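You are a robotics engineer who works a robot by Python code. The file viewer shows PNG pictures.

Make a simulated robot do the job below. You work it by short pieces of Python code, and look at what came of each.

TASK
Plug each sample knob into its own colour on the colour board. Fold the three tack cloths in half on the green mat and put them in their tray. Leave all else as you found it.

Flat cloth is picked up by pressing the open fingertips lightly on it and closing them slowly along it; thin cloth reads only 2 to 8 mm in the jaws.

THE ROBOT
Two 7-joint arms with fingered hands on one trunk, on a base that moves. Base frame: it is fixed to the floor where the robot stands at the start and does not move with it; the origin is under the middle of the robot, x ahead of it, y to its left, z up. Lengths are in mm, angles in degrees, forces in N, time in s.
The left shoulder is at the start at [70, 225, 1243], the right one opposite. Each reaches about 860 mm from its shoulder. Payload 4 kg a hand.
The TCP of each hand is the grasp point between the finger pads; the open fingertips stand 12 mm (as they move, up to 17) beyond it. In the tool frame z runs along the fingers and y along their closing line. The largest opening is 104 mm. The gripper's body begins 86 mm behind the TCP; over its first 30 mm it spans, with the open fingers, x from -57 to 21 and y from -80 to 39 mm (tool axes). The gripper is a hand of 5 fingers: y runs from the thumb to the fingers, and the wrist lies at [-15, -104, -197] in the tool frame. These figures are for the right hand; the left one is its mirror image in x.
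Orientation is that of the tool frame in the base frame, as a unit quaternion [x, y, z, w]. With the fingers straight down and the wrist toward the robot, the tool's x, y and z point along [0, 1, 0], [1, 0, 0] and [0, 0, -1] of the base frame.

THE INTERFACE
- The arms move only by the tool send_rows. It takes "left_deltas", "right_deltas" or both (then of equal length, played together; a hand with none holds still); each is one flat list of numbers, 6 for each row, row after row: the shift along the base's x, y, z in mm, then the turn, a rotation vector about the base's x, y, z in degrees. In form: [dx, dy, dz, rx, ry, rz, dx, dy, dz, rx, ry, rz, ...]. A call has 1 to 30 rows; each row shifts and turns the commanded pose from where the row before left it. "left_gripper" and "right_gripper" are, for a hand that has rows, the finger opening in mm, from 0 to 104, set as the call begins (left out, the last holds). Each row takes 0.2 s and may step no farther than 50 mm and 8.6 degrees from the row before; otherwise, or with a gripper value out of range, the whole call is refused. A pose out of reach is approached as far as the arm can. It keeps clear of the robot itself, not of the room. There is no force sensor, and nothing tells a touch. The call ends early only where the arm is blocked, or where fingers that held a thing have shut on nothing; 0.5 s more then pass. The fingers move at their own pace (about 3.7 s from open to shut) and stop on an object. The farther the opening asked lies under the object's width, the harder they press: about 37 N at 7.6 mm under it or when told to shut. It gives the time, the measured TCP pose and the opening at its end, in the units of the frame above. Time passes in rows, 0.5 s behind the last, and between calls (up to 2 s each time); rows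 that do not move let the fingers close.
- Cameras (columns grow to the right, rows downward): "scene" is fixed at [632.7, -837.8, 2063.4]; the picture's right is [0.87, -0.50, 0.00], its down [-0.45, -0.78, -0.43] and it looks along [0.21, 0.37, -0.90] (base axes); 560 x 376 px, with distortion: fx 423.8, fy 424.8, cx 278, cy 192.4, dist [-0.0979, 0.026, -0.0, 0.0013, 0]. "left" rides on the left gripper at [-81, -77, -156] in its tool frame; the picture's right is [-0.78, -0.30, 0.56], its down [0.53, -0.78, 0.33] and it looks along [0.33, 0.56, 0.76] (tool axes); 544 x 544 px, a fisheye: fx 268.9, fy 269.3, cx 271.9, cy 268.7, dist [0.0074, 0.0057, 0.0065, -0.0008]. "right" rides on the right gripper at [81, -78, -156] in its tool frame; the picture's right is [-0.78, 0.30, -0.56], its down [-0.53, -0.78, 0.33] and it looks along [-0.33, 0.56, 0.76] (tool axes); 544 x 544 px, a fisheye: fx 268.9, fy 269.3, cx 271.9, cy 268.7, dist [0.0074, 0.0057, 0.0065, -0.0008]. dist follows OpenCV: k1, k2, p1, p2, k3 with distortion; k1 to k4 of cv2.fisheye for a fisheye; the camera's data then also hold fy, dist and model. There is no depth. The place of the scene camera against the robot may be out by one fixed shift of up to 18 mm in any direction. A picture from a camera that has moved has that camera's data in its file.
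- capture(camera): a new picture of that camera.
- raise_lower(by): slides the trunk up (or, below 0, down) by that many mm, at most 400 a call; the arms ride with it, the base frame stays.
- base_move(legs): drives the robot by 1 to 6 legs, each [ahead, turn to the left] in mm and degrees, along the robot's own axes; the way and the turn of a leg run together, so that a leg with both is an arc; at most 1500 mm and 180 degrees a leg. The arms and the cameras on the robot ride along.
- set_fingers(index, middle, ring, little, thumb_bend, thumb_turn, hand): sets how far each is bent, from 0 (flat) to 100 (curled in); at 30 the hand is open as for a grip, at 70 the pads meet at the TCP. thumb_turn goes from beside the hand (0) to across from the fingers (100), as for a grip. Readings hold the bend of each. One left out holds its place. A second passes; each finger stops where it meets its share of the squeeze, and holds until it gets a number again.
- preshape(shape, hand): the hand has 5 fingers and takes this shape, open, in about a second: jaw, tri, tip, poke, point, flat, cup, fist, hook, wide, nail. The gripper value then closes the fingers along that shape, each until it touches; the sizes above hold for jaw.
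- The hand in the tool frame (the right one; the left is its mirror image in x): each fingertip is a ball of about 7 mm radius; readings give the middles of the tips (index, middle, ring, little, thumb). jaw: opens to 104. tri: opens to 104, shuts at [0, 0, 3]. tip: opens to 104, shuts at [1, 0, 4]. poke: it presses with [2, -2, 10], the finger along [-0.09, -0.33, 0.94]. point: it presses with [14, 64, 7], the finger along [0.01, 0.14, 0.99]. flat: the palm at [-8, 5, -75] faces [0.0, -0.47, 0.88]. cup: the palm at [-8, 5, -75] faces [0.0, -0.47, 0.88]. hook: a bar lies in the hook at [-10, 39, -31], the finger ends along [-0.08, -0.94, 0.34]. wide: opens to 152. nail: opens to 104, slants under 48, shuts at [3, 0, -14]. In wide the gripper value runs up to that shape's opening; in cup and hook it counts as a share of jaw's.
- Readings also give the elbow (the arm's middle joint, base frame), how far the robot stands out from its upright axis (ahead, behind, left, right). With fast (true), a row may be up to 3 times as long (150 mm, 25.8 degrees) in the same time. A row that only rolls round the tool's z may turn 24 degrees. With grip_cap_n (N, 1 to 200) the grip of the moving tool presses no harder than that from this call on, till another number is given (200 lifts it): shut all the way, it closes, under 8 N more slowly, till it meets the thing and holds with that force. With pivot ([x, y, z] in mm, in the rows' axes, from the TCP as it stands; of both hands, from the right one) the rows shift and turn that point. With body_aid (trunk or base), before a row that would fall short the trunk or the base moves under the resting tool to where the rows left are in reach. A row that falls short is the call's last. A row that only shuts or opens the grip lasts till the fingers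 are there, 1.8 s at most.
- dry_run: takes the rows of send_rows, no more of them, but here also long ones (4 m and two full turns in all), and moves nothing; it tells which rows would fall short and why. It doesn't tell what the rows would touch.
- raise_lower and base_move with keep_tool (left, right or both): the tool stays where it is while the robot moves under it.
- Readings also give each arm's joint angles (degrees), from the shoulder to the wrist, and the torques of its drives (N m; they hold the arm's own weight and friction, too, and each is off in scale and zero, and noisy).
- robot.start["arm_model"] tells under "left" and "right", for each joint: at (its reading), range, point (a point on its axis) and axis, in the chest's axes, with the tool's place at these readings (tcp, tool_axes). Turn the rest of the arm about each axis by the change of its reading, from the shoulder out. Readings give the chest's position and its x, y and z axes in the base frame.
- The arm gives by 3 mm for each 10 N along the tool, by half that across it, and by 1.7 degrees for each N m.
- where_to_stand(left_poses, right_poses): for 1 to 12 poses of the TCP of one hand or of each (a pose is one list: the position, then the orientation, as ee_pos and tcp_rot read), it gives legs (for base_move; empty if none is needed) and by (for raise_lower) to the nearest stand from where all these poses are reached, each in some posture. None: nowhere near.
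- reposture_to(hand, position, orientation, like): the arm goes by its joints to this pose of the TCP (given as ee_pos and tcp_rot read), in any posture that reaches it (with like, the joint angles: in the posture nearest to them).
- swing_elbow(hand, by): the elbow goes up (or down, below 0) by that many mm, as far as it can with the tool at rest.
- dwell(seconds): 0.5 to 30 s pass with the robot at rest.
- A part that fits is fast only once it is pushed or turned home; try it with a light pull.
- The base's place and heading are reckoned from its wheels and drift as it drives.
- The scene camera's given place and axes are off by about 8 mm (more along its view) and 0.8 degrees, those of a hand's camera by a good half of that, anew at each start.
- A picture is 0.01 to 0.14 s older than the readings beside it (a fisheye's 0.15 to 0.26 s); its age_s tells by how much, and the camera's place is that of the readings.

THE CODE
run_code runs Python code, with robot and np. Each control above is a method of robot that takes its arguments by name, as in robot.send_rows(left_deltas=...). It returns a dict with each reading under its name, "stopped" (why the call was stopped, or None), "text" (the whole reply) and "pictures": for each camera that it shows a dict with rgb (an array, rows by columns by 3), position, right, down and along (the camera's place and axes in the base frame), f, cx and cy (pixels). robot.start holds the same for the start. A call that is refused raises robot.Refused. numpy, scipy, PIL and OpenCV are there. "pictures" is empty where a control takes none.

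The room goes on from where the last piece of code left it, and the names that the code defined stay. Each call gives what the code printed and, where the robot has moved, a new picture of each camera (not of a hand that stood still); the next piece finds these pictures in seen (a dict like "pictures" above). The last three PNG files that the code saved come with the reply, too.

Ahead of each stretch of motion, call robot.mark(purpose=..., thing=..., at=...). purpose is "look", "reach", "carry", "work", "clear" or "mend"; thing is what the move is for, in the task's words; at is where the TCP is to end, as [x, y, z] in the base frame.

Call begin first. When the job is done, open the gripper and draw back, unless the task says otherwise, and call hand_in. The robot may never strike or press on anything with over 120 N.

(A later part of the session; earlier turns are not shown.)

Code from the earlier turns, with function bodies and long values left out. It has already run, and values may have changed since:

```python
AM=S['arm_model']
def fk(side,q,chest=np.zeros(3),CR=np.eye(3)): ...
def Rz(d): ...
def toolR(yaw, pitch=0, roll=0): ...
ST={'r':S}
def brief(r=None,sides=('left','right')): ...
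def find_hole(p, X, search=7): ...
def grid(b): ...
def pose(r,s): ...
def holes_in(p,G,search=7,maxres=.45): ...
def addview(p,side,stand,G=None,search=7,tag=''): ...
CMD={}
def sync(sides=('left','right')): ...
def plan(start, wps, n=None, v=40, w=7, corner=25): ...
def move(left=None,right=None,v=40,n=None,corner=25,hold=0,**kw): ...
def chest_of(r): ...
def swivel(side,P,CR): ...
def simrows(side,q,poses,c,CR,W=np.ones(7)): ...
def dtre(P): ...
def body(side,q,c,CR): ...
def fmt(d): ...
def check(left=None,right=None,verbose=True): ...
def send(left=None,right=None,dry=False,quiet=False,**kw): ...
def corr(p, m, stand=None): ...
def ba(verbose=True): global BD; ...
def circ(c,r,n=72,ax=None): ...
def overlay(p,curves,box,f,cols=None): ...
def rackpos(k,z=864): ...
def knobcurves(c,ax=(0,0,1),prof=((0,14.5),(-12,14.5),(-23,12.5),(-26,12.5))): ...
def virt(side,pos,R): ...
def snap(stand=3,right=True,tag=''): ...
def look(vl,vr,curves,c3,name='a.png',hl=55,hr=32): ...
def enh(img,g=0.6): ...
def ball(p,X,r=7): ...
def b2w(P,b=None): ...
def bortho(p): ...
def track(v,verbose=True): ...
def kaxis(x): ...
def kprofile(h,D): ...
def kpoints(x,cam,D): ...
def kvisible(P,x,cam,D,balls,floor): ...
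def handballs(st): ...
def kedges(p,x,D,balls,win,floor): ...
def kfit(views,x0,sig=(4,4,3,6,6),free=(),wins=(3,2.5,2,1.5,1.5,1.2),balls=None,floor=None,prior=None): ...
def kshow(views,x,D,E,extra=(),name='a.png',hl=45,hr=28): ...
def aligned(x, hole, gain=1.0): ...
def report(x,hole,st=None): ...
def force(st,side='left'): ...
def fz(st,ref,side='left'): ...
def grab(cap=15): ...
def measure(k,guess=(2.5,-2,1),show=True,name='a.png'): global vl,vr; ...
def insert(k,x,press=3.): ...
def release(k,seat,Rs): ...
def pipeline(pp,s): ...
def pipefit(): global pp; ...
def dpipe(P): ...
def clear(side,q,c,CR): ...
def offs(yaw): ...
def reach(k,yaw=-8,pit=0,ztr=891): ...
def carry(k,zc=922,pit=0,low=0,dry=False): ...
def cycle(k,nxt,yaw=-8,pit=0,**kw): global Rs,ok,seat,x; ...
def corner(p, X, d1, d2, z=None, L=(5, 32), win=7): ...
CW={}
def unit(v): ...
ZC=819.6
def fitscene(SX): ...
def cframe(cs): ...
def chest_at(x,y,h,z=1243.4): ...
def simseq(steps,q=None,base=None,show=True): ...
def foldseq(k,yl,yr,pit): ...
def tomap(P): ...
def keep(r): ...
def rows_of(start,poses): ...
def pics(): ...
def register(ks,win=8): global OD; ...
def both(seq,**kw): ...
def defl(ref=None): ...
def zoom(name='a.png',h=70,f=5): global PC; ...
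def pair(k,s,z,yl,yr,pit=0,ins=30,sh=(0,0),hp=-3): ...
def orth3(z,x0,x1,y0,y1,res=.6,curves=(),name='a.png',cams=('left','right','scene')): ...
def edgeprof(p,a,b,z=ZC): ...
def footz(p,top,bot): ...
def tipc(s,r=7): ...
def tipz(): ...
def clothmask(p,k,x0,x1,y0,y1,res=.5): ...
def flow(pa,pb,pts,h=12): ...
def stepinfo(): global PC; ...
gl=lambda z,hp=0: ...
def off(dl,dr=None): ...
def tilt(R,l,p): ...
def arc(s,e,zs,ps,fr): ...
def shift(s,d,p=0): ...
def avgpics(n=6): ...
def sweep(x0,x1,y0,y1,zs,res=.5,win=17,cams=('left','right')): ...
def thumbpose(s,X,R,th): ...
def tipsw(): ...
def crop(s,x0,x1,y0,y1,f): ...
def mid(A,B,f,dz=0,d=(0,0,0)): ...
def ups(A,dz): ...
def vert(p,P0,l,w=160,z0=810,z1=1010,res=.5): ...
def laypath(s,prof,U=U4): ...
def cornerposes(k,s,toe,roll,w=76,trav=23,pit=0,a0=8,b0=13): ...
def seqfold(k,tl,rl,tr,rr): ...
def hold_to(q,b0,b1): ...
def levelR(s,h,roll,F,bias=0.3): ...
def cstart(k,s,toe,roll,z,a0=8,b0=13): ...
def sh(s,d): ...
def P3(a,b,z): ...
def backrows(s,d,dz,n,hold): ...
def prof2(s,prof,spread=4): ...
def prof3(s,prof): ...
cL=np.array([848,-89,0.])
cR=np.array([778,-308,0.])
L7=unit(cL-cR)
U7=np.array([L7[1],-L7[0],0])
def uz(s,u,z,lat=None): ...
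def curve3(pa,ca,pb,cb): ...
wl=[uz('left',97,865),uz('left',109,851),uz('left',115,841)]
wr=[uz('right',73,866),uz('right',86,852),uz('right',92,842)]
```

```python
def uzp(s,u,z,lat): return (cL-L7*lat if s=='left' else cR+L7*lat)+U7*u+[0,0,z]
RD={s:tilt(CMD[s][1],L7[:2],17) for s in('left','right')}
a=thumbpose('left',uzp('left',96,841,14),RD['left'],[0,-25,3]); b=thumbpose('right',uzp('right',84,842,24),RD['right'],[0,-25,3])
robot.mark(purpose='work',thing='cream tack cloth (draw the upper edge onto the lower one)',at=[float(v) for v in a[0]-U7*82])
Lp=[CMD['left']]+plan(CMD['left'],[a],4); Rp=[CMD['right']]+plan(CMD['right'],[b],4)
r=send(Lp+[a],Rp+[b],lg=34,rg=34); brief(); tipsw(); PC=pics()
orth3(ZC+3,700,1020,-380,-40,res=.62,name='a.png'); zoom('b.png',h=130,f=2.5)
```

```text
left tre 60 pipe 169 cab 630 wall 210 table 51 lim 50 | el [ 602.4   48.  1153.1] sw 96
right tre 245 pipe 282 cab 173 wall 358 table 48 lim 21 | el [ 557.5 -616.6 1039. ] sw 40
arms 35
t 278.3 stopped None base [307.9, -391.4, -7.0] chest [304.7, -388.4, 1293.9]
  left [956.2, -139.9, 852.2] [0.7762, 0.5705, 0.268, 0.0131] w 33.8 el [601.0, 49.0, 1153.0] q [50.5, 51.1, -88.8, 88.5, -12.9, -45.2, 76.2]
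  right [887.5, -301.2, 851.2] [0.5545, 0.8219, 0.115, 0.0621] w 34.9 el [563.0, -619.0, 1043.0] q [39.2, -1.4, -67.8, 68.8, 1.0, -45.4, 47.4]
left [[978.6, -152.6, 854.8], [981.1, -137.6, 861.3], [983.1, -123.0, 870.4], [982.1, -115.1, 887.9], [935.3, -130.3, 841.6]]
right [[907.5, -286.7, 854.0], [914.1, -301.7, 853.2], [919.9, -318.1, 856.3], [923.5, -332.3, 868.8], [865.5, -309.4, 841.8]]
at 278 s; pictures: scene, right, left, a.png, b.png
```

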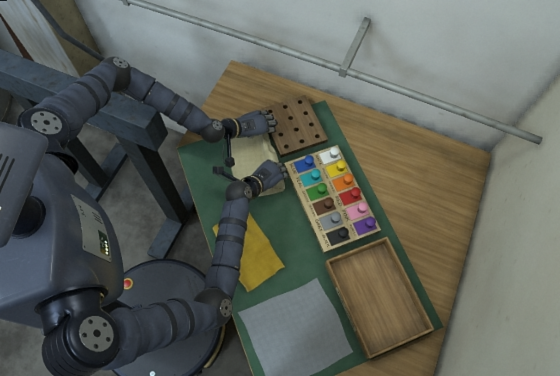

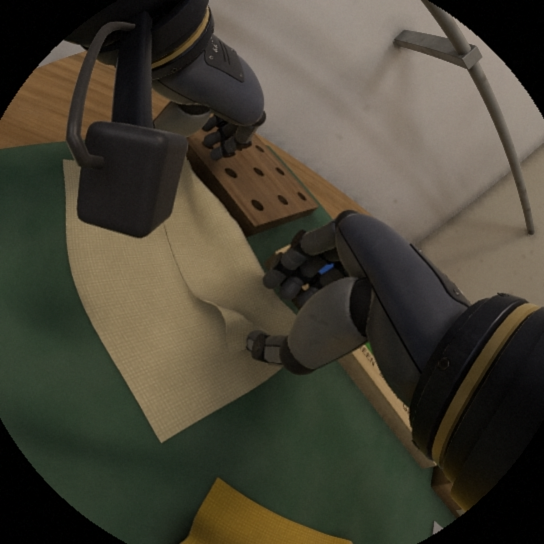

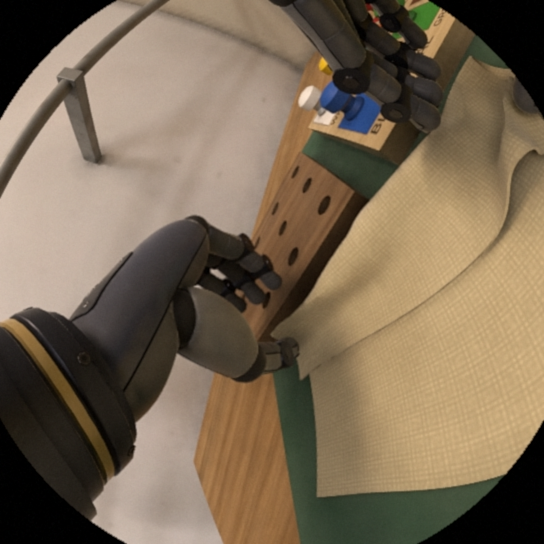

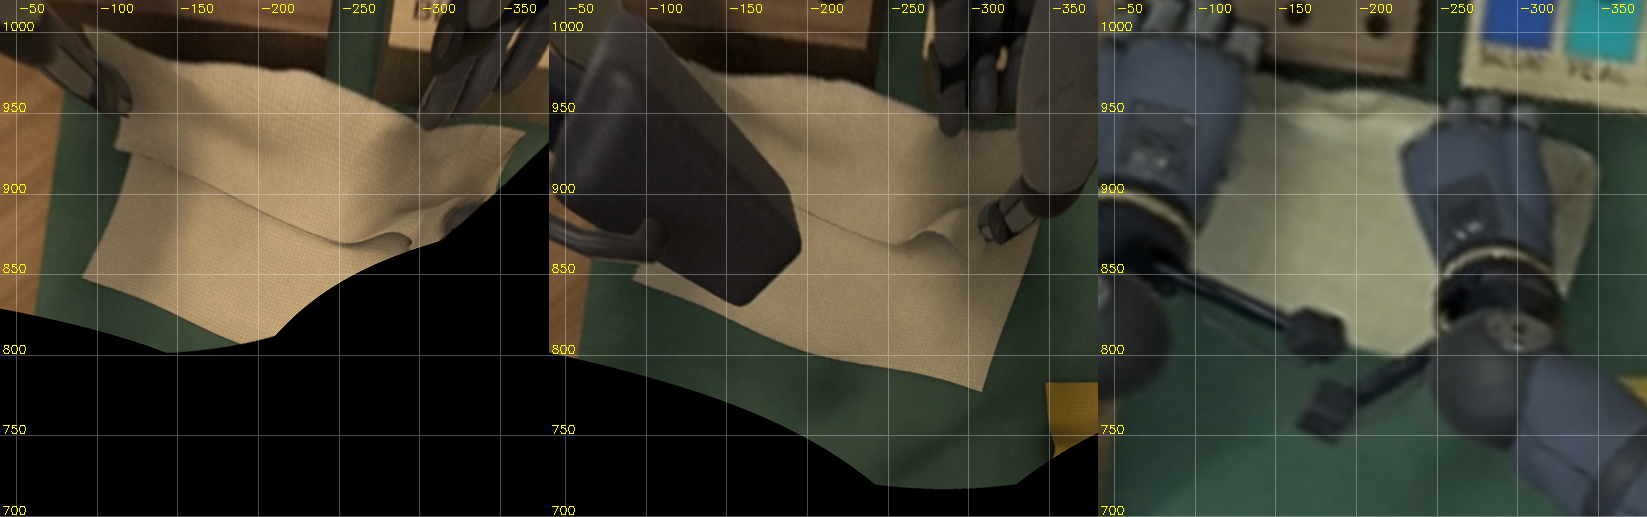

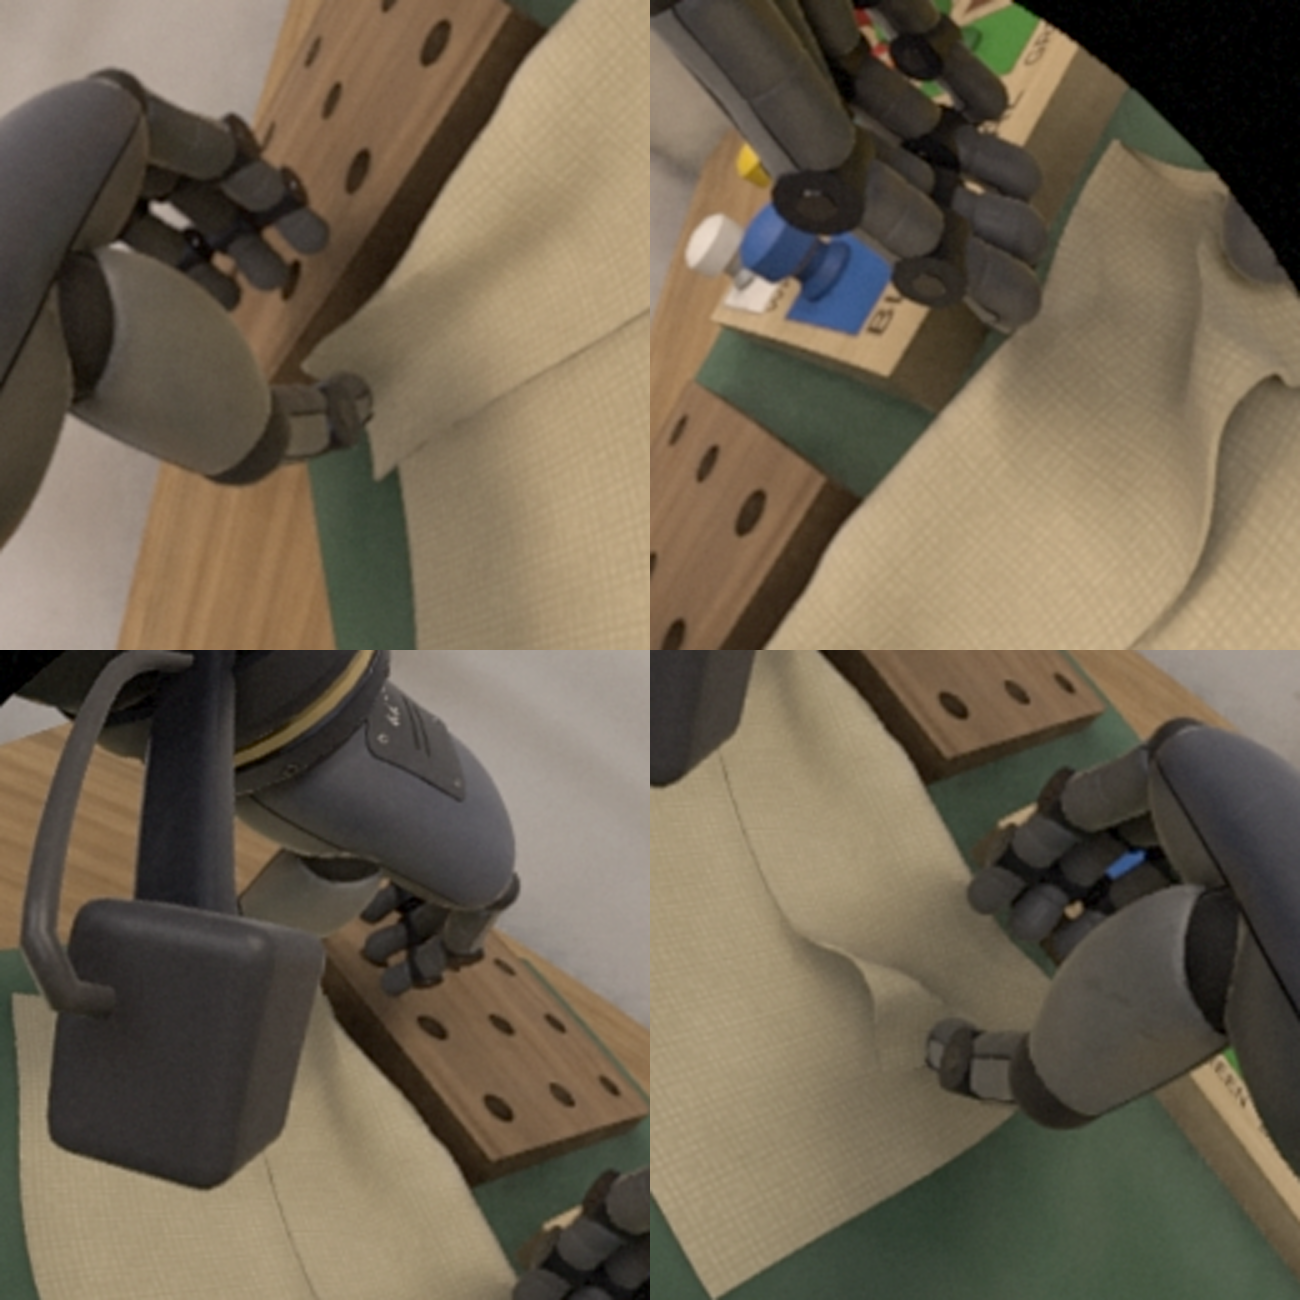

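```python
TH={s:np.array(ST['r'][s+'_fingertips'][4]) for s in('left','right')}
tp=lambda s,u,z,lat:thumbpose(s,uzp(s,u,z,lat),RD[s],TH[s])
wl=[tp('left',94,830.6,13),tp('left',88,830.6,13),tp('left',14,830.6,16)]; wr=[tp('right',82,838,33),tp('right',81,830.6,34),tp('right',76,830.6,33),tp('right',14,830.6,9)]
Lp=plan(CMD['left'],wl[:1],3)+plan(wl[0],wl[1:],9,corner=3); Rp=plan(CMD['right'],wr[:2],3,corner=3)+plan(wr[1],wr[2:],9,corner=3)
r=send(Lp+[Lp[-1]]*2,Rp+[Rp[-1]]*2); brief(); tipsw(); PC=pics()
orth3(ZC+3,700,1020,-380,-40,res=.62,name='a.png'); zoom('b.png',h=130,f=2.5)
```

```text
left tre 26 pipe 185 cab 630 wall 221 table 50 lim 43 | el [ 558.2   84.5 1159.3] sw 101
right tre 212 pipe 282 cab 161 wall 352 table 50 lim 20 | el [ 521.7 -635.7 1013.7] sw 37
arms 30
t 281.6 stopped None base [307.8, -391.4, -7.0] chest [304.5, -388.5, 1293.7]
  left [877.8, -116.5, 842.0] [0.7762, 0.5706, 0.268, 0.0111] w 33.1 el [558.0, 86.0, 1161.0] q [43.2, 59.9, -89.6, 101.3, -21.9, -50.8, 82.7]
  right [816.9, -295.3, 839.9] [0.5545, 0.8219, 0.115, 0.0621] w 34.9 el [542.0, -645.0, 1028.0] q [35.7, 3.7, -76.1, 81.8, -5.6, -52.7, 58.3]
left [[899.8, -129.6, 844.2], [902.8, -114.2, 851.1], [904.7, -99.7, 860.2], [903.7, -91.7, 877.7], [856.8, -106.9, 831.5]]
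right [[836.9, -280.8, 842.7], [843.5, -295.8, 841.9], [849.3, -312.2, 845.0], [852.9, -326.4, 857.5], [794.9, -303.5, 830.5]]
at 282 s; pictures: scene, right, left, a.png, b.png
```

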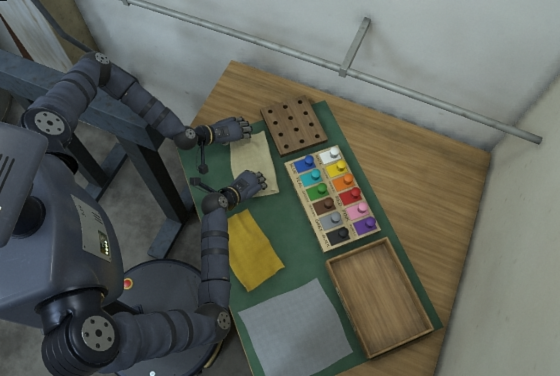

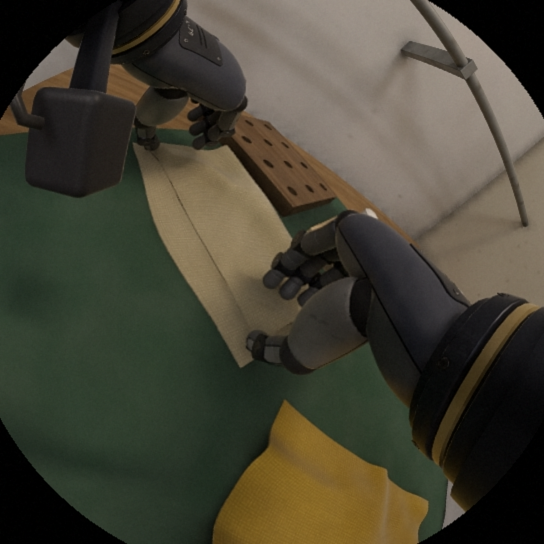

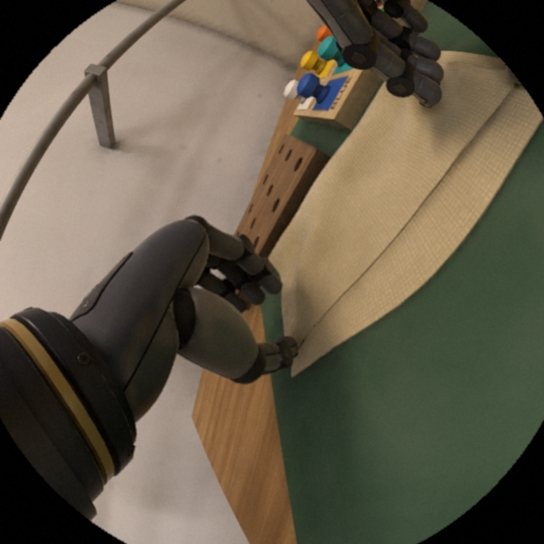

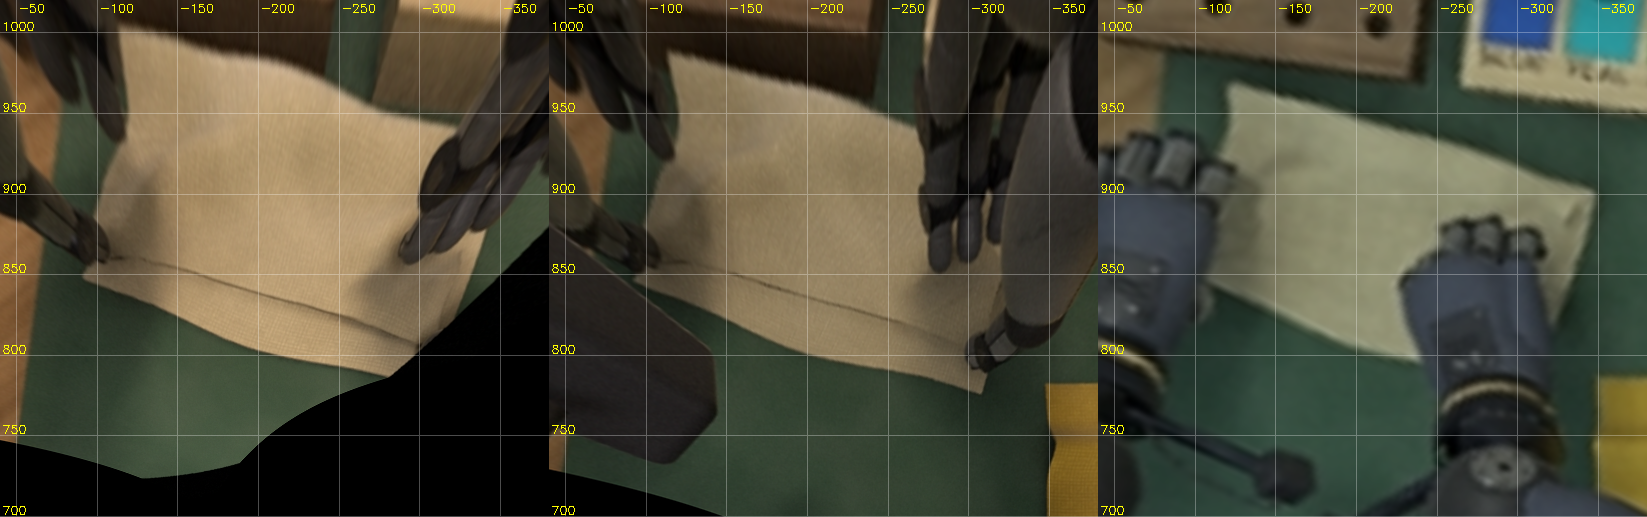

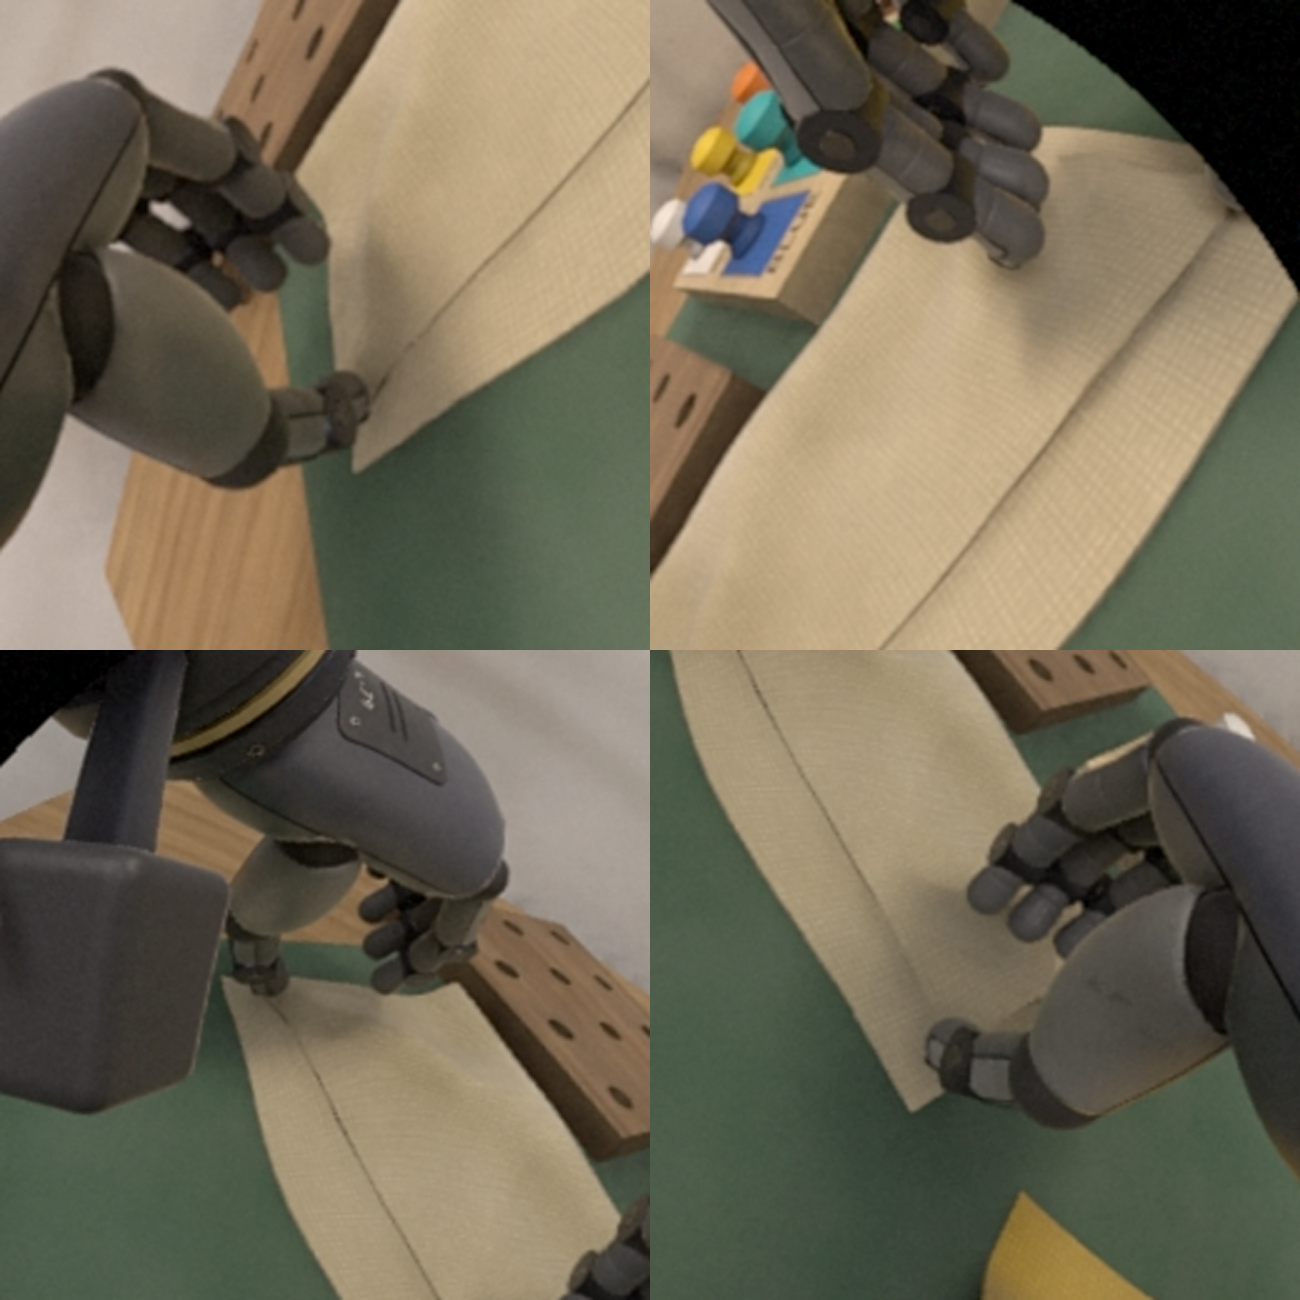

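```python
RD['left']=tilt(RD['left'],L7[:2],-5)
wl=[tp('left',16,838,17),tp('left',32,838,22),tp('left',33,830.3,22),tp('left',28,830.3,22),tp('left',9,830.3,21)]
wr=[tp('right',16,838,11),tp('right',37,838,22),tp('right',38,830,23),tp('right',33,830,22),tp('right',10,830,19)]
Lp=plan(CMD['left'],wl[:3],4,corner=3)+plan(wl[2],wl[3:],5,corner=3); Rp=plan(CMD['right'],wr[:3],4,corner=3)+plan(wr[2],wr[3:],5,corner=3)
r=send(Lp+[Lp[-1]]*2,Rp+[Rp[-1]]*2); brief(); tipsw(); PC=pics()
orth3(ZC+3,700,1020,-380,-40,res=.62,name='a.png')
```

```text
left tre 33 pipe 188 cab 630 wall 260 table 49 lim 42 | el [ 565.    82.6 1164.1] sw 100
right tre 202 pipe 305 cab 155 wall 385 table 49 lim 24 | el [ 542.3 -635.9 1027.5] sw 44
arms 21
t 284.2 stopped None base [307.8, -391.4, -7.0] chest [304.5, -388.5, 1292.9]
  left [871.8, -120.8, 840.2] [0.7863, 0.5676, 0.243, -0.0229] w 34.2 el [566.0, 84.0, 1166.0] q [46.6, 59.6, -91.5, 102.5, -13.1, -51.5, 76.2]
  right [815.8, -284.0, 840.6] [0.5545, 0.8219, 0.115, 0.0621] w 34.6 el [544.0, -636.0, 1028.0] q [35.8, 2.0, -76.4, 80.6, -6.0, -53.3, 58.6]
left [[893.9, -133.9, 840.2], [897.4, -118.7, 847.2], [900.1, -104.4, 856.6], [900.6, -96.9, 874.3], [850.0, -111.0, 831.7]]
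right [[835.8, -269.5, 843.4], [842.4, -284.5, 842.6], [848.2, -300.9, 845.7], [851.8, -315.1, 858.2], [793.8, -292.2, 831.2]]
at 284 s; pictures: scene, right, left, a.png
```

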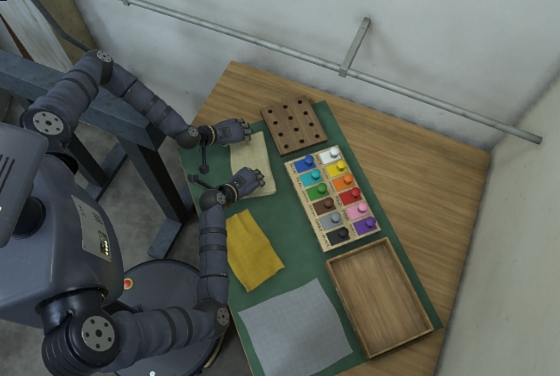

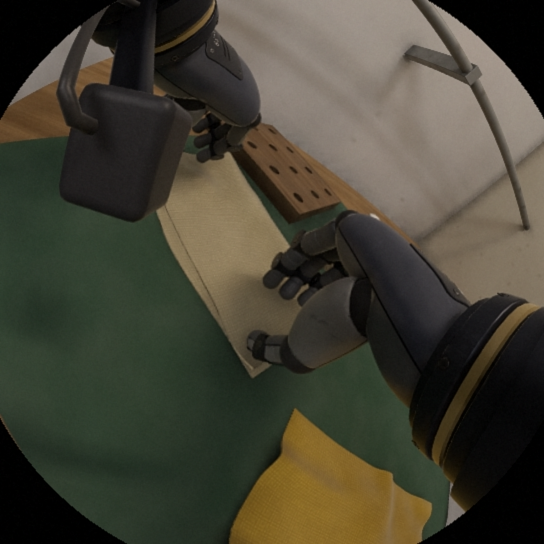

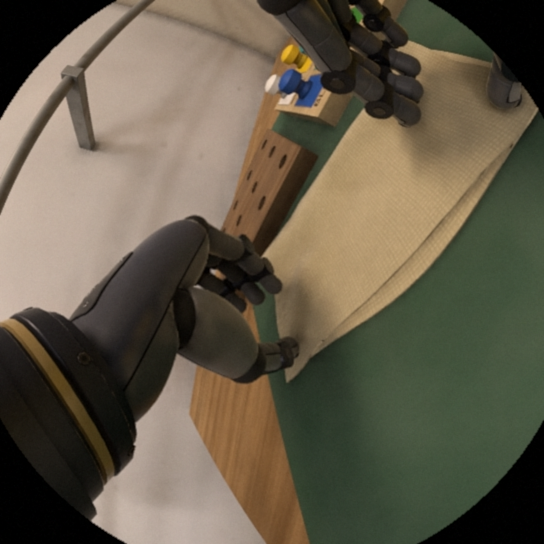

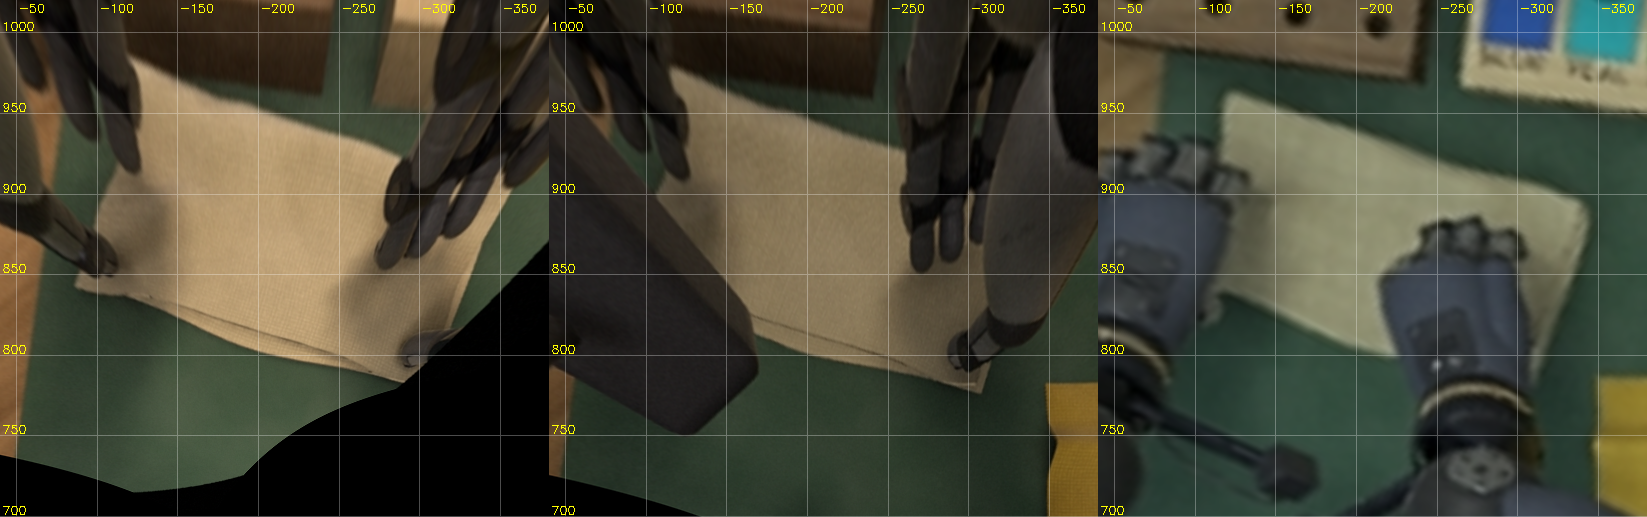

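```python
print({s:AM[s]['range'] for s in AM})
def gp(k,s,ss,ins,toe,roll,z,pit=0):
    cs=CW[k][:,:2]; u,l,h=cframe(cs); sg=1 if s=='left' else -1; c0=cs[0] if s=='left' else cs[1]
    return (np.r_[c0+u*ss-l*sg*ins,z],toolR(h-sg*toe,pit,roll))
def seqM(tl,rl,tr,rr,il=28,ir=28):
    f=lambda ss,z:(gp('grey','left',ss,il,tl,rl,z),gp('grey','right',ss,ir,tr,rr,z))
    return [('above',*f(118,880)),('grasp',*f(118,832)),('hang',*f(88,980)),('mid',*f(160,920)),('end',*f(228,843))]
up0=('up',ups(CMD['left'],60),ups(CMD['right'],60))
for base in [None,(308,-391,-25,1293),(360,-400,-25,1293),(407,-416,-20,1293)]:
  for prm in [(25,0,12,0),(25,-10,10,-15)]:
    print(base,prm); simseq([up0]+([('base',base)] if base else [])+seqM(*prm))
```

```text
{'left': [[-66.0, 170.0], [-23.0, 147.0], [-147.0, 147.0], [2.0, 144.0], [-164.0, 164.0], [-115.0, 115.0], [-172.0, 172.0]], 'right': [[-66.0, 170.0], [-23.0, 147.0], [-147.0, 147.0], [2.0, 144.0], [-164.0, 164.0], [-115.0, 115.0], [-172.0, 172.0]]}
None (25, 0, 12, 0)
up         l: tre 44 lim j4 33 j4 111 j6 -55 sw 99 wr [372, 303, -240] | r: cab 157 lim j2 25 j4 90 j6 -62 sw 45 wr [371, 74, -230] | arms 25
above      l: tre 76 lim j2 13 j4 76 j6 -73 sw 57 wr [362, -160, -216] | r: cab -74 lim j4 27 j4 106 j6 -27 sw 106 wr [360, -430, -216] | arms 5
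grasp      l: tre 204 lim j2 12 j4 69 j6 -66 sw 57 wr [362, -160, -264] | r: cab -75 lim j4 38 j4 100 j6 -23 sw 107 wr [360, -430, -264] | arms 16
hang       l: tre 203 lim j2 12 j4 90 j6 -89 sw 56 wr [332, -161, -116] | r: cab -77 lim j4 23 j4 121 j6 -32 sw 107 wr [330, -431, -116] | arms 16
mid        l: tre 220 lim j2 12 j4 73 j6 -73 sw 58 wr [404, -159, -176] | r: cab -84 lim j4 25 j4 104 j6 -35 sw 98 wr [402, -429, -176] | arms 16
end        l: tre 222 lim j2 5 j4 43 j6 -52 sw 59 wr [472, -157, -253] | r: cab -88 lim j4 43 j4 81 j6 -31 sw 91 wr [470, -427, -253] | arms 16
None (25, -10, 10, -15)
up         l: tre 44 lim j4 33 j4 111 j6 -55 sw 99 wr [372, 303, -240] | r: cab 157 lim j2 25 j4 90 j6 -62 sw 45 wr [371, 74, -230] | arms 25
above      l: tre 78 lim j2 18 j4 80 j6 -65 sw 58 wr [376, -129, -221] | r: cab -54 lim j4 24 j4 113 j6 -44 sw 101 wr [348, -376, -218] | arms -7
grasp      l: tre 177 lim j2 17 j4 72 j6 -58 sw 57 wr [376, -129, -269] | r: cab -54 lim j4 31 j4 107 j6 -41 sw 101 wr [348, -376, -266] | arms 13
hang       l: tre 176 lim j2 18 j4 94 j6 -81 sw 57 wr [346, -130, -121] | r: cab -52 lim j4 15 j4 129 j6 -49 sw 103 wr [318, -377, -118] | arms 13
mid        l: tre 196 lim j2 17 j4 76 j6 -65 sw 59 wr [418, -128, -181] | r: cab -68 lim j4 17 j4 111 j6 -49 sw 94 wr [390, -375, -178] | arms 13
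end        l: tre 199 lim j2 10 j4 47 j6 -45 sw 60 wr [486, -126, -258] | r: cab -74 lim j4 35 j4 88 j6 -42 sw 87 wr [458, -373, -255] | arms 13
(308, -391, -25, 1293) (25, 0, 12, 0)
up         l: tre 44 lim j4 33 j4 111 j6 -55 sw 99 wr [372, 303, -240] | r: cab 157 lim j2 25 j4 90 j6 -62 sw 45 wr [371, 74, -230] | arms 25
base (308, -391, -25, 1293) l: tre 80 cab 536 r: tre 209 cab 84 foot 62
above      l: tre 141 lim j4 30 j4 94 j6 -82 sw 62 wr [390, -39, -216] | r: cab -63 lim j2 33 j4 95 j6 -40 sw 85 wr [471, -296, -216] | arms 0
grasp      l: tre 216 lim j2 32 j4 87 j6 -75 sw 62 wr [390, -39, -264] | r: cab -63 lim j4 50 j4 89 j6 -34 sw 86 wr [472, -296, -264] | arms 16
hang       l: tre 218 lim j6 17 j4 106 j6 -98 sw 60 wr [362, -49, -116] | r: cab -65 lim j4 34 j4 110 j6 -50 sw 84 wr [443, -306, -116] | arms 16
mid        l: tre 235 lim j6 19 j4 92 j6 -82 sw 63 wr [430, -25, -176] | r: cab -75 lim j4 36 j4 91 j6 -45 sw 81 wr [511, -282, -176] | arms 16
end        l: tre 233 lim j2 32 j4 71 j6 -63 sw 66 wr [494, -2, -253] | r: cab -71 lim j4 56 j4 63 j6 -37 sw 78 wr [575, -259, -253] | arms 16
(308, -391, -25, 1293) (25, -10, 10, -15)
up         l: tre 44 lim j4 33 j4 111 j6 -55 sw 99 wr [372, 303, -240] | r: cab 157 lim j2 25 j4 90 j6 -62 sw 45 wr [371, 74, -230] | arms 25
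base (308, -391, -25, 1293) l: tre 80 cab 536 r: tre 209 cab 84 foot 62
above      l: tre 141 lim j4 30 j4 97 j6 -72 sw 63 wr [393, -5, -221] | r: cab -35 lim j2 32 j4 102 j6 -51 sw 81 wr [444, -248, -219] | arms -11
grasp      l: tre 193 lim j2 38 j4 90 j6 -66 sw 63 wr [393, -5, -269] | r: cab -35 lim j4 43 j4 96 j6 -45 sw 81 wr [444, -248, -267] | arms 13
hang       l: tre 195 lim j6 27 j4 110 j6 -88 sw 62 wr [365, -15, -121] | r: cab -35 lim j4 27 j4 117 j6 -61 sw 81 wr [415, -258, -119] | arms 13
mid        l: tre 216 lim j6 29 j4 96 j6 -72 sw 64 wr [433, 9, -181] | r: cab -52 lim j4 29 j4 98 j6 -55 sw 78 wr [483, -234, -179] | arms 13
end        l: tre 214 lim j2 37 j4 74 j6 -54 sw 67 wr [497, 32, -258] | r: cab -54 lim j4 49 j4 72 j6 -43 sw 75 wr [547, -211, -256] | arms 13
(360, -400, -25, 1293) (25, 0, 12, 0)
up         l: tre 44 lim j4 33 j4 111 j6 -55 sw 99 wr [372, 303, -240] | r: cab 157 lim j2 25 j4 90 j6 -62 sw 45 wr [371, 74, -230] | arms 25
base (360, -400, -25, 1293) l: tre 80 cab 554 r: tre 209 cab 76 foot 60
above      l: tre 160 lim j6 26 j4 100 j6 -89 sw 57 wr [339, -53, -216] | r: cab -72 lim j2 33 j4 105 j6 -38 sw 89 wr [421, -310, -216] | arms 0
grasp      l: tre 225 lim j6 27 j4 93 j6 -82 sw 57 wr [339, -53, -264] | r: cab -71 lim j4 39 j4 99 j6 -33 sw 90 wr [421, -310, -264] | arms 16
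hang       l: tre 227 lim j6 10 j4 112 j6 -105 sw 55 wr [311, -63, -116] | r: cab -69 lim j4 24 j4 120 j6 -47 sw 89 wr [392, -320, -116] | arms 16
mid        l: tre 243 lim j6 12 j4 100 j6 -89 sw 59 wr [379, -38, -176] | r: cab -82 lim j4 26 j4 102 j6 -44 sw 84 wr [460, -296, -176] | arms 16
end        l: tre 237 lim j6 28 j4 82 j6 -70 sw 62 wr [443, -15, -253] | r: cab -85 lim j4 44 j4 78 j6 -37 sw 81 wr [524, -273, -253] | arms 16
(360, -400, -25, 1293) (25, -10, 10, -15)
up         l: tre 44 lim j4 33 j4 111 j6 -55 sw 99 wr [372, 303, -240] | r: cab 157 lim j2 25 j4 90 j6 -62 sw 45 wr [371, 74, -230] | arms 25
base (360, -400, -25, 1293) l: tre 80 cab 554 r: tre 209 cab 76 foot 60
above      l: tre 159 lim j4 28 j4 104 j6 -79 sw 59 wr [342, -19, -221] | r: cab -45 lim j4 31 j4 112 j6 -51 sw 84 wr [393, -262, -219] | arms -11
grasp      l: tre 204 lim j6 37 j4 97 j6 -72 sw 58 wr [342, -19, -269] | r: cab -44 lim j4 33 j4 105 j6 -46 sw 84 wr [393, -262, -267] | arms 13
hang       l: tre 207 lim j6 19 j4 116 j6 -96 sw 57 wr [314, -29, -121] | r: cab -41 lim j4 17 j4 127 j6 -61 sw 85 wr [364, -272, -119] | arms 13
mid        l: tre 226 lim j6 21 j4 104 j6 -79 sw 60 wr [382, -4, -181] | r: cab -61 lim j4 19 j4 109 j6 -56 sw 80 wr [432, -248, -179] | arms 13
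end        l: tre 221 lim j6 38 j4 85 j6 -61 sw 64 wr [446, 19, -258] | r: cab -67 lim j4 37 j4 86 j6 -46 sw 77 wr [496, -225, -256] | arms 13
(407, -416, -20, 1293) (25, 0, 12, 0)
up         l: tre 44 lim j4 33 j4 111 j6 -55 sw 99 wr [372, 303, -240] | r: cab 157 lim j2 25 j4 90 j6 -62 sw 45 wr [371, 74, -230] | arms 25
base (407, -416, -20, 1293) l: tre 80 cab 571 r: tre 209 cab 100 foot 74
above      l: tre 158 lim j6 22 j4 102 j6 -93 sw 52 wr [284, -83, -216] | r: cab -83 lim j4 24 j4 117 j6 -33 sw 99 wr [342, -346, -216] | arms 1
grasp      l: tre 226 lim j6 23 j4 96 j6 -86 sw 52 wr [284, -83, -264] | r: cab -83 lim j4 28 j4 110 j6 -29 sw 100 wr [342, -346, -264] | arms 16
hang       l: tre 229 lim j6 5 j4 114 j6 -110 sw 50 wr [255, -91, -116] | r: cab -83 lim j4 12 j4 132 j6 -39 sw 101 wr [313, -354, -116] | arms 16
mid        l: tre 245 lim j6 7 j4 103 j6 -93 sw 53 wr [324, -72, -176] | r: cab -97 lim j4 14 j4 115 j6 -40 sw 92 wr [383, -336, -176] | arms 16
end        l: tre 238 lim j6 24 j4 86 j6 -75 sw 57 wr [390, -55, -253] | r: cab -107 lim j4 31 j4 94 j6 -35 sw 87 wr [449, -318, -253] | arms 16
(407, -416, -20, 1293) (25, -10, 10, -15)
up         l: tre 44 lim j4 33 j4 111 j6 -55 sw 99 wr [372, 303, -240] | r: cab 157 lim j2 25 j4 90 j6 -62 sw 45 wr [371, 74, -230] | arms 25
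base (407, -416, -20, 1293) l: tre 80 cab 571 r: tre 209 cab 100 foot 74
above      l: tre 157 lim j4 24 j4 106 j6 -83 sw 53 wr [290, -49, -221] | r: cab -80 lim j4 20 j4 123 j6 -51 sw 94 wr [319, -296, -219] | arms -10
grasp      l: tre 207 lim j2 33 j4 100 j6 -76 sw 53 wr [290, -49, -269] | r: cab -65 lim j4 21 j4 116 j6 -47 sw 94 wr [319, -296, -267] | arms 13
hang       l: tre 210 lim j6 14 j4 119 j6 -101 sw 51 wr [261, -57, -121] | r: cab -62 lim j4 5 j4 139 j6 -57 sw 96 wr [290, -304, -119] | arms 13
mid        l: tre 229 lim j6 16 j4 107 j6 -84 sw 55 wr [330, -39, -181] | r: cab -82 lim j4 7 j4 122 j6 -56 sw 87 wr [359, -286, -179] | arms 13
end        l: tre 222 lim j6 33 j4 89 j6 -65 sw 59 wr [396, -21, -258] | r: cab -95 lim j4 24 j4 101 j6 -48 sw 82 wr [425, -268, -256] | arms 13
at 284 s; pictures: none, as the robot has not moved
```

```python
c,CR=chest_of(ST['r'])
for prm in [(28,0,12,0),(30,-8,10,-12),(35,-5,8,-8)]:
  sq=seqM(*prm)
  for f in (.55,):
    via=('via',mid(ups(CMD['left'],50),sq[0][1],f,10),mid(ups(CMD['right'],50),sq[0][2],f,10))
    for an in(-40,-55):
        print(prm,f,an,via[2][0].round())
        try: q=simseq([up0,via,('swing','right',an)]+sq)
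        except Exception as e: print('err',e)
```

```text
(28, 0, 12, 0) 0.55 -40 [ 759. -585.  894.]
up         l: tre 44 lim j4 33 j4 111 j6 -55 sw 99 wr [372, 303, -240] | r: cab 157 lim j2 25 j4 90 j6 -62 sw 45 wr [371, 74, -230] | arms 25
via        l: tre 80 lim j4 28 j4 109 j6 -78 sw 72 wr [364, 51, -214] | r: cab -49 lim j4 26 j4 118 j6 -55 sw 72 wr [362, -203, -215] | arms 7
err list index out of range
(28, 0, 12, 0) 0.55 -55 [ 759. -585.  894.]
up         l: tre 44 lim j4 33 j4 111 j6 -55 sw 99 wr [372, 303, -240] | r: cab 157 lim j2 25 j4 90 j6 -62 sw 45 wr [371, 74, -230] | arms 25
via        l: tre 80 lim j4 28 j4 109 j6 -78 sw 72 wr [364, 51, -214] | r: cab -49 lim j4 26 j4 118 j6 -55 sw 72 wr [362, -203, -215] | arms 7
err list index out of range
(30, -8, 10, -12) 0.55 -40 [ 759. -585.  894.]
up         l: tre 44 lim j4 33 j4 111 j6 -55 sw 99 wr [372, 303, -240] | r: cab 157 lim j2 25 j4 90 j6 -62 sw 45 wr [371, 74, -230] | arms 25
via        l: tre 82 lim j4 28 j4 110 j6 -72 sw 74 wr [370, 67, -212] | r: cab -46 lim j4 25 j4 119 j6 -64 sw 69 wr [355, -180, -213] | arms -2
err list index out of range
(30, -8, 10, -12) 0.55 -55 [ 759. -585.  894.]
up         l: tre 44 lim j4 33 j4 111 j6 -55 sw 99 wr [372, 303, -240] | r: cab 157 lim j2 25 j4 90 j6 -62 sw 45 wr [371, 74, -230] | arms 25
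via        l: tre 82 lim j4 28 j4 110 j6 -72 sw 74 wr [370, 67, -212] | r: cab -46 lim j4 25 j4 119 j6 -64 sw 69 wr [355, -180, -213] | arms -2
err list index out of range
(35, -5, 8, -8) 0.55 -40 [ 759. -585.  894.]
up         l: tre 44 lim j4 33 j4 111 j6 -55 sw 99 wr [372, 303, -240] | r: cab 157 lim j2 25 j4 90 j6 -62 sw 45 wr [371, 74, -230] | arms 25
via        l: tre 85 lim j4 28 j4 110 j6 -72 sw 74 wr [370, 66, -212] | r: cab -45 lim j4 25 j4 119 j6 -62 sw 69 wr [356, -185, -214] | arms 2
err list index out of range
(35, -5, 8, -8) 0.55 -55 [ 759. -585.  894.]
up         l: tre 44 lim j4 33 j4 111 j6 -55 sw 99 wr [372, 303, -240] | r: cab 157 lim j2 25 j4 90 j6 -62 sw 45 wr [371, 74, -230] | arms 25
via        l: tre 85 lim j4 28 j4 110 j6 -72 sw 74 wr [370, 66, -212] | r: cab -45 lim j4 25 j4 119 j6 -62 sw 69 wr [356, -185, -214] | arms 2
err list index out of range
at 284 s; pictures: none, as the robot has not moved
```

```python
for prm in [(28,0,12,0),(33,-8,10,-12)]:
  sq=seqM(*prm)
  for f,an in ((.3,20),(.3,10)):
    via=('via',mid(ups(CMD['left'],50),sq[0][1],f*.8,10),mid(ups(CMD['right'],50),sq[0][2],f,10))
    print(prm,f,an,via[2][0].round())
    q=simseq([up0,via,('swing','right',an)]+sq)
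    for nm,k_ in(('swing',3),('grasp',5)):
        q=simseq(([up0,via,('swing','right',an)]+sq)[:k_],show=False); P=fk('right',q['right'],c,CR)[2]; e=CR.T@(P[3]-c); print('   ',nm,'elbow rel',e.round(),np.hypot(*e[:2]).round())
```

```text
(28, 0, 12, 0) 0.3 20 [ 784. -449.  897.]
up         l: tre 44 lim j4 33 j4 111 j6 -55 sw 99 wr [372, 303, -240] | r: cab 157 lim j2 25 j4 90 j6 -62 sw 45 wr [371, 74, -230] | arms 25
via        l: tre 83 lim j4 28 j4 116 j6 -68 sw 87 wr [367, 193, -227] | r: cab 15 lim j2 29 j4 110 j6 -63 sw 55 wr [365, -77, -222] | arms 26
swing right [ 510. -781. 1055.] -> [ 420. -685.  977.]
above      l: tre 80 lim j2 14 j4 76 j6 -71 sw 59 wr [365, -156, -216] | r: cab -52 lim j4 26 j4 106 j6 -47 sw 74 wr [360, -430, -216] | arms 21
grasp      l: tre 201 lim j2 13 j4 69 j6 -65 sw 58 wr [365, -156, -264] | r: cab -52 lim j4 38 j4 100 j6 -43 sw 73 wr [360, -430, -264] | arms 23
hang       l: tre 200 lim j2 13 j4 91 j6 -87 sw 58 wr [335, -157, -116] | r: cab -57 lim j4 23 j4 121 j6 -54 sw 79 wr [330, -431, -116] | arms 23
mid        l: tre 218 lim j2 13 j4 73 j6 -71 sw 59 wr [407, -155, -176] | r: cab -67 lim j4 25 j4 104 j6 -53 sw 70 wr [402, -429, -176] | arms 23
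end        l: tre 220 lim j2 6 j4 44 j6 -50 sw 60 wr [475, -153, -253] | r: cab -67 lim j4 43 j4 81 j6 -49 sw 59 wr [470, -427, -253] | arms 23
    swing elbow rel [ 150. -281. -316.] 319.0
    grasp elbow rel [  63. -491. -196.] 495.0
(28, 0, 12, 0) 0.3 10 [ 784. -449.  897.]
up         l: tre 44 lim j4 33 j4 111 j6 -55 sw 99 wr [372, 303, -240] | r: cab 157 lim j2 25 j4 90 j6 -62 sw 45 wr [371, 74, -230] | arms 25
via        l: tre 83 lim j4 28 j4 116 j6 -68 sw 87 wr [367, 193, -227] | r: cab 15 lim j2 29 j4 110 j6 -63 sw 55 wr [365, -77, -222] | arms 26
swing right [ 510. -781. 1055.] -> [ 400. -648.  968.]
above      l: tre 80 lim j2 14 j4 76 j6 -71 sw 59 wr [365, -156, -216] | r: cab -44 lim j4 26 j4 106 j6 -58 sw 57 wr [360, -430, -216] | arms 21
grasp      l: tre 201 lim j2 13 j4 69 j6 -65 sw 58 wr [365, -156, -264] | r: cab -44 lim j4 38 j4 100 j6 -52 sw 56 wr [360, -430, -264] | arms 23
hang       l: tre 200 lim j2 13 j4 91 j6 -87 sw 58 wr [335, -157, -116] | r: cab -45 lim j4 23 j4 121 j6 -69 sw 60 wr [330, -431, -116] | arms 23
mid        l: tre 218 lim j2 13 j4 73 j6 -71 sw 59 wr [407, -155, -176] | r: cab -55 lim j4 25 j4 104 j6 -64 sw 55 wr [402, -429, -176] | arms 23
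end        l: tre 220 lim j2 6 j4 44 j6 -50 sw 60 wr [475, -153, -253] | r: cab -53 lim j4 43 j4 81 j6 -55 sw 47 wr [470, -427, -253] | arms 23
    swing elbow rel [ 126. -246. -325.] 276.0
    grasp elbow rel [  50. -448. -243.] 451.0
(33, -8, 10, -12) 0.3 20 [ 784. -449.  897.]
up         l: tre 44 lim j4 33 j4 111 j6 -55 sw 99 wr [372, 303, -240] | r: cab 157 lim j2 25 j4 90 j6 -62 sw 45 wr [371, 74, -230] | arms 25
via        l: tre 84 lim j4 28 j4 116 j6 -64 sw 88 wr [369, 201, -224] | r: cab 25 lim j2 29 j4 110 j6 -68 sw 55 wr [361, -65, -220] | arms 24
swing right [ 515. -773. 1053.] -> [ 425. -681.  978.]
above      l: tre 86 lim j2 19 j4 79 j6 -61 sw 61 wr [385, -125, -220] | r: cab -31 lim j4 24 j4 112 j6 -54 sw 71 wr [350, -386, -217] | arms 16
grasp      l: tre 180 lim j2 17 j4 72 j6 -54 sw 61 wr [385, -125, -268] | r: cab -30 lim j4 32 j4 106 j6 -48 sw 69 wr [350, -386, -265] | arms 22
hang       l: tre 179 lim j2 18 j4 94 j6 -76 sw 61 wr [355, -126, -120] | r: cab -30 lim j4 17 j4 127 j6 -61 sw 78 wr [320, -387, -117] | arms 22
mid        l: tre 200 lim j2 18 j4 75 j6 -61 sw 62 wr [427, -124, -180] | r: cab -46 lim j4 19 j4 110 j6 -60 sw 67 wr [392, -385, -177] | arms 22
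end        l: tre 204 lim j2 10 j4 45 j6 -42 sw 63 wr [495, -122, -257] | r: cab -48 lim j4 37 j4 87 j6 -52 sw 58 wr [460, -383, -254] | arms 22
    swing elbow rel [ 154. -277. -315.] 317.0
    grasp elbow rel [  59. -480. -209.] 484.0
(33, -8, 10, -12) 0.3 10 [ 784. -449.  897.]
up         l: tre 44 lim j4 33 j4 111 j6 -55 sw 99 wr [372, 303, -240] | r: cab 157 lim j2 25 j4 90 j6 -62 sw 45 wr [371, 74, -230] | arms 25
via        l: tre 84 lim j4 28 j4 116 j6 -64 sw 88 wr [369, 201, -224] | r: cab 25 lim j2 29 j4 110 j6 -68 sw 55 wr [361, -65, -220] | arms 24
swing right [ 515. -773. 1053.] -> [ 403. -645.  968.]
above      l: tre 86 lim j2 19 j4 79 j6 -61 sw 61 wr [385, -125, -220] | r: cab -15 lim j4 24 j4 112 j6 -60 sw 56 wr [350, -386, -217] | arms 16
grasp      l: tre 180 lim j2 17 j4 72 j6 -54 sw 61 wr [385, -125, -268] | r: cab -14 lim j4 32 j4 106 j6 -53 sw 55 wr [350, -386, -265] | arms 22
hang       l: tre 179 lim j2 18 j4 94 j6 -76 sw 61 wr [355, -126, -120] | r: cab -17 lim j4 17 j4 127 j6 -72 sw 59 wr [320, -387, -117] | arms 22
mid        l: tre 200 lim j2 18 j4 75 j6 -61 sw 62 wr [427, -124, -180] | r: cab -29 lim j4 19 j4 110 j6 -66 sw 53 wr [392, -385, -177] | arms 22
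end        l: tre 204 lim j2 10 j4 45 j6 -42 sw 63 wr [495, -122, -257] | r: cab -30 lim j4 37 j4 87 j6 -55 sw 47 wr [460, -383, -254] | arms 22
    swing elbow rel [ 128. -243. -325.] 274.0
    grasp elbow rel [  44. -439. -250.] 442.0
at 284 s; pictures: none, as the robot has not moved
```

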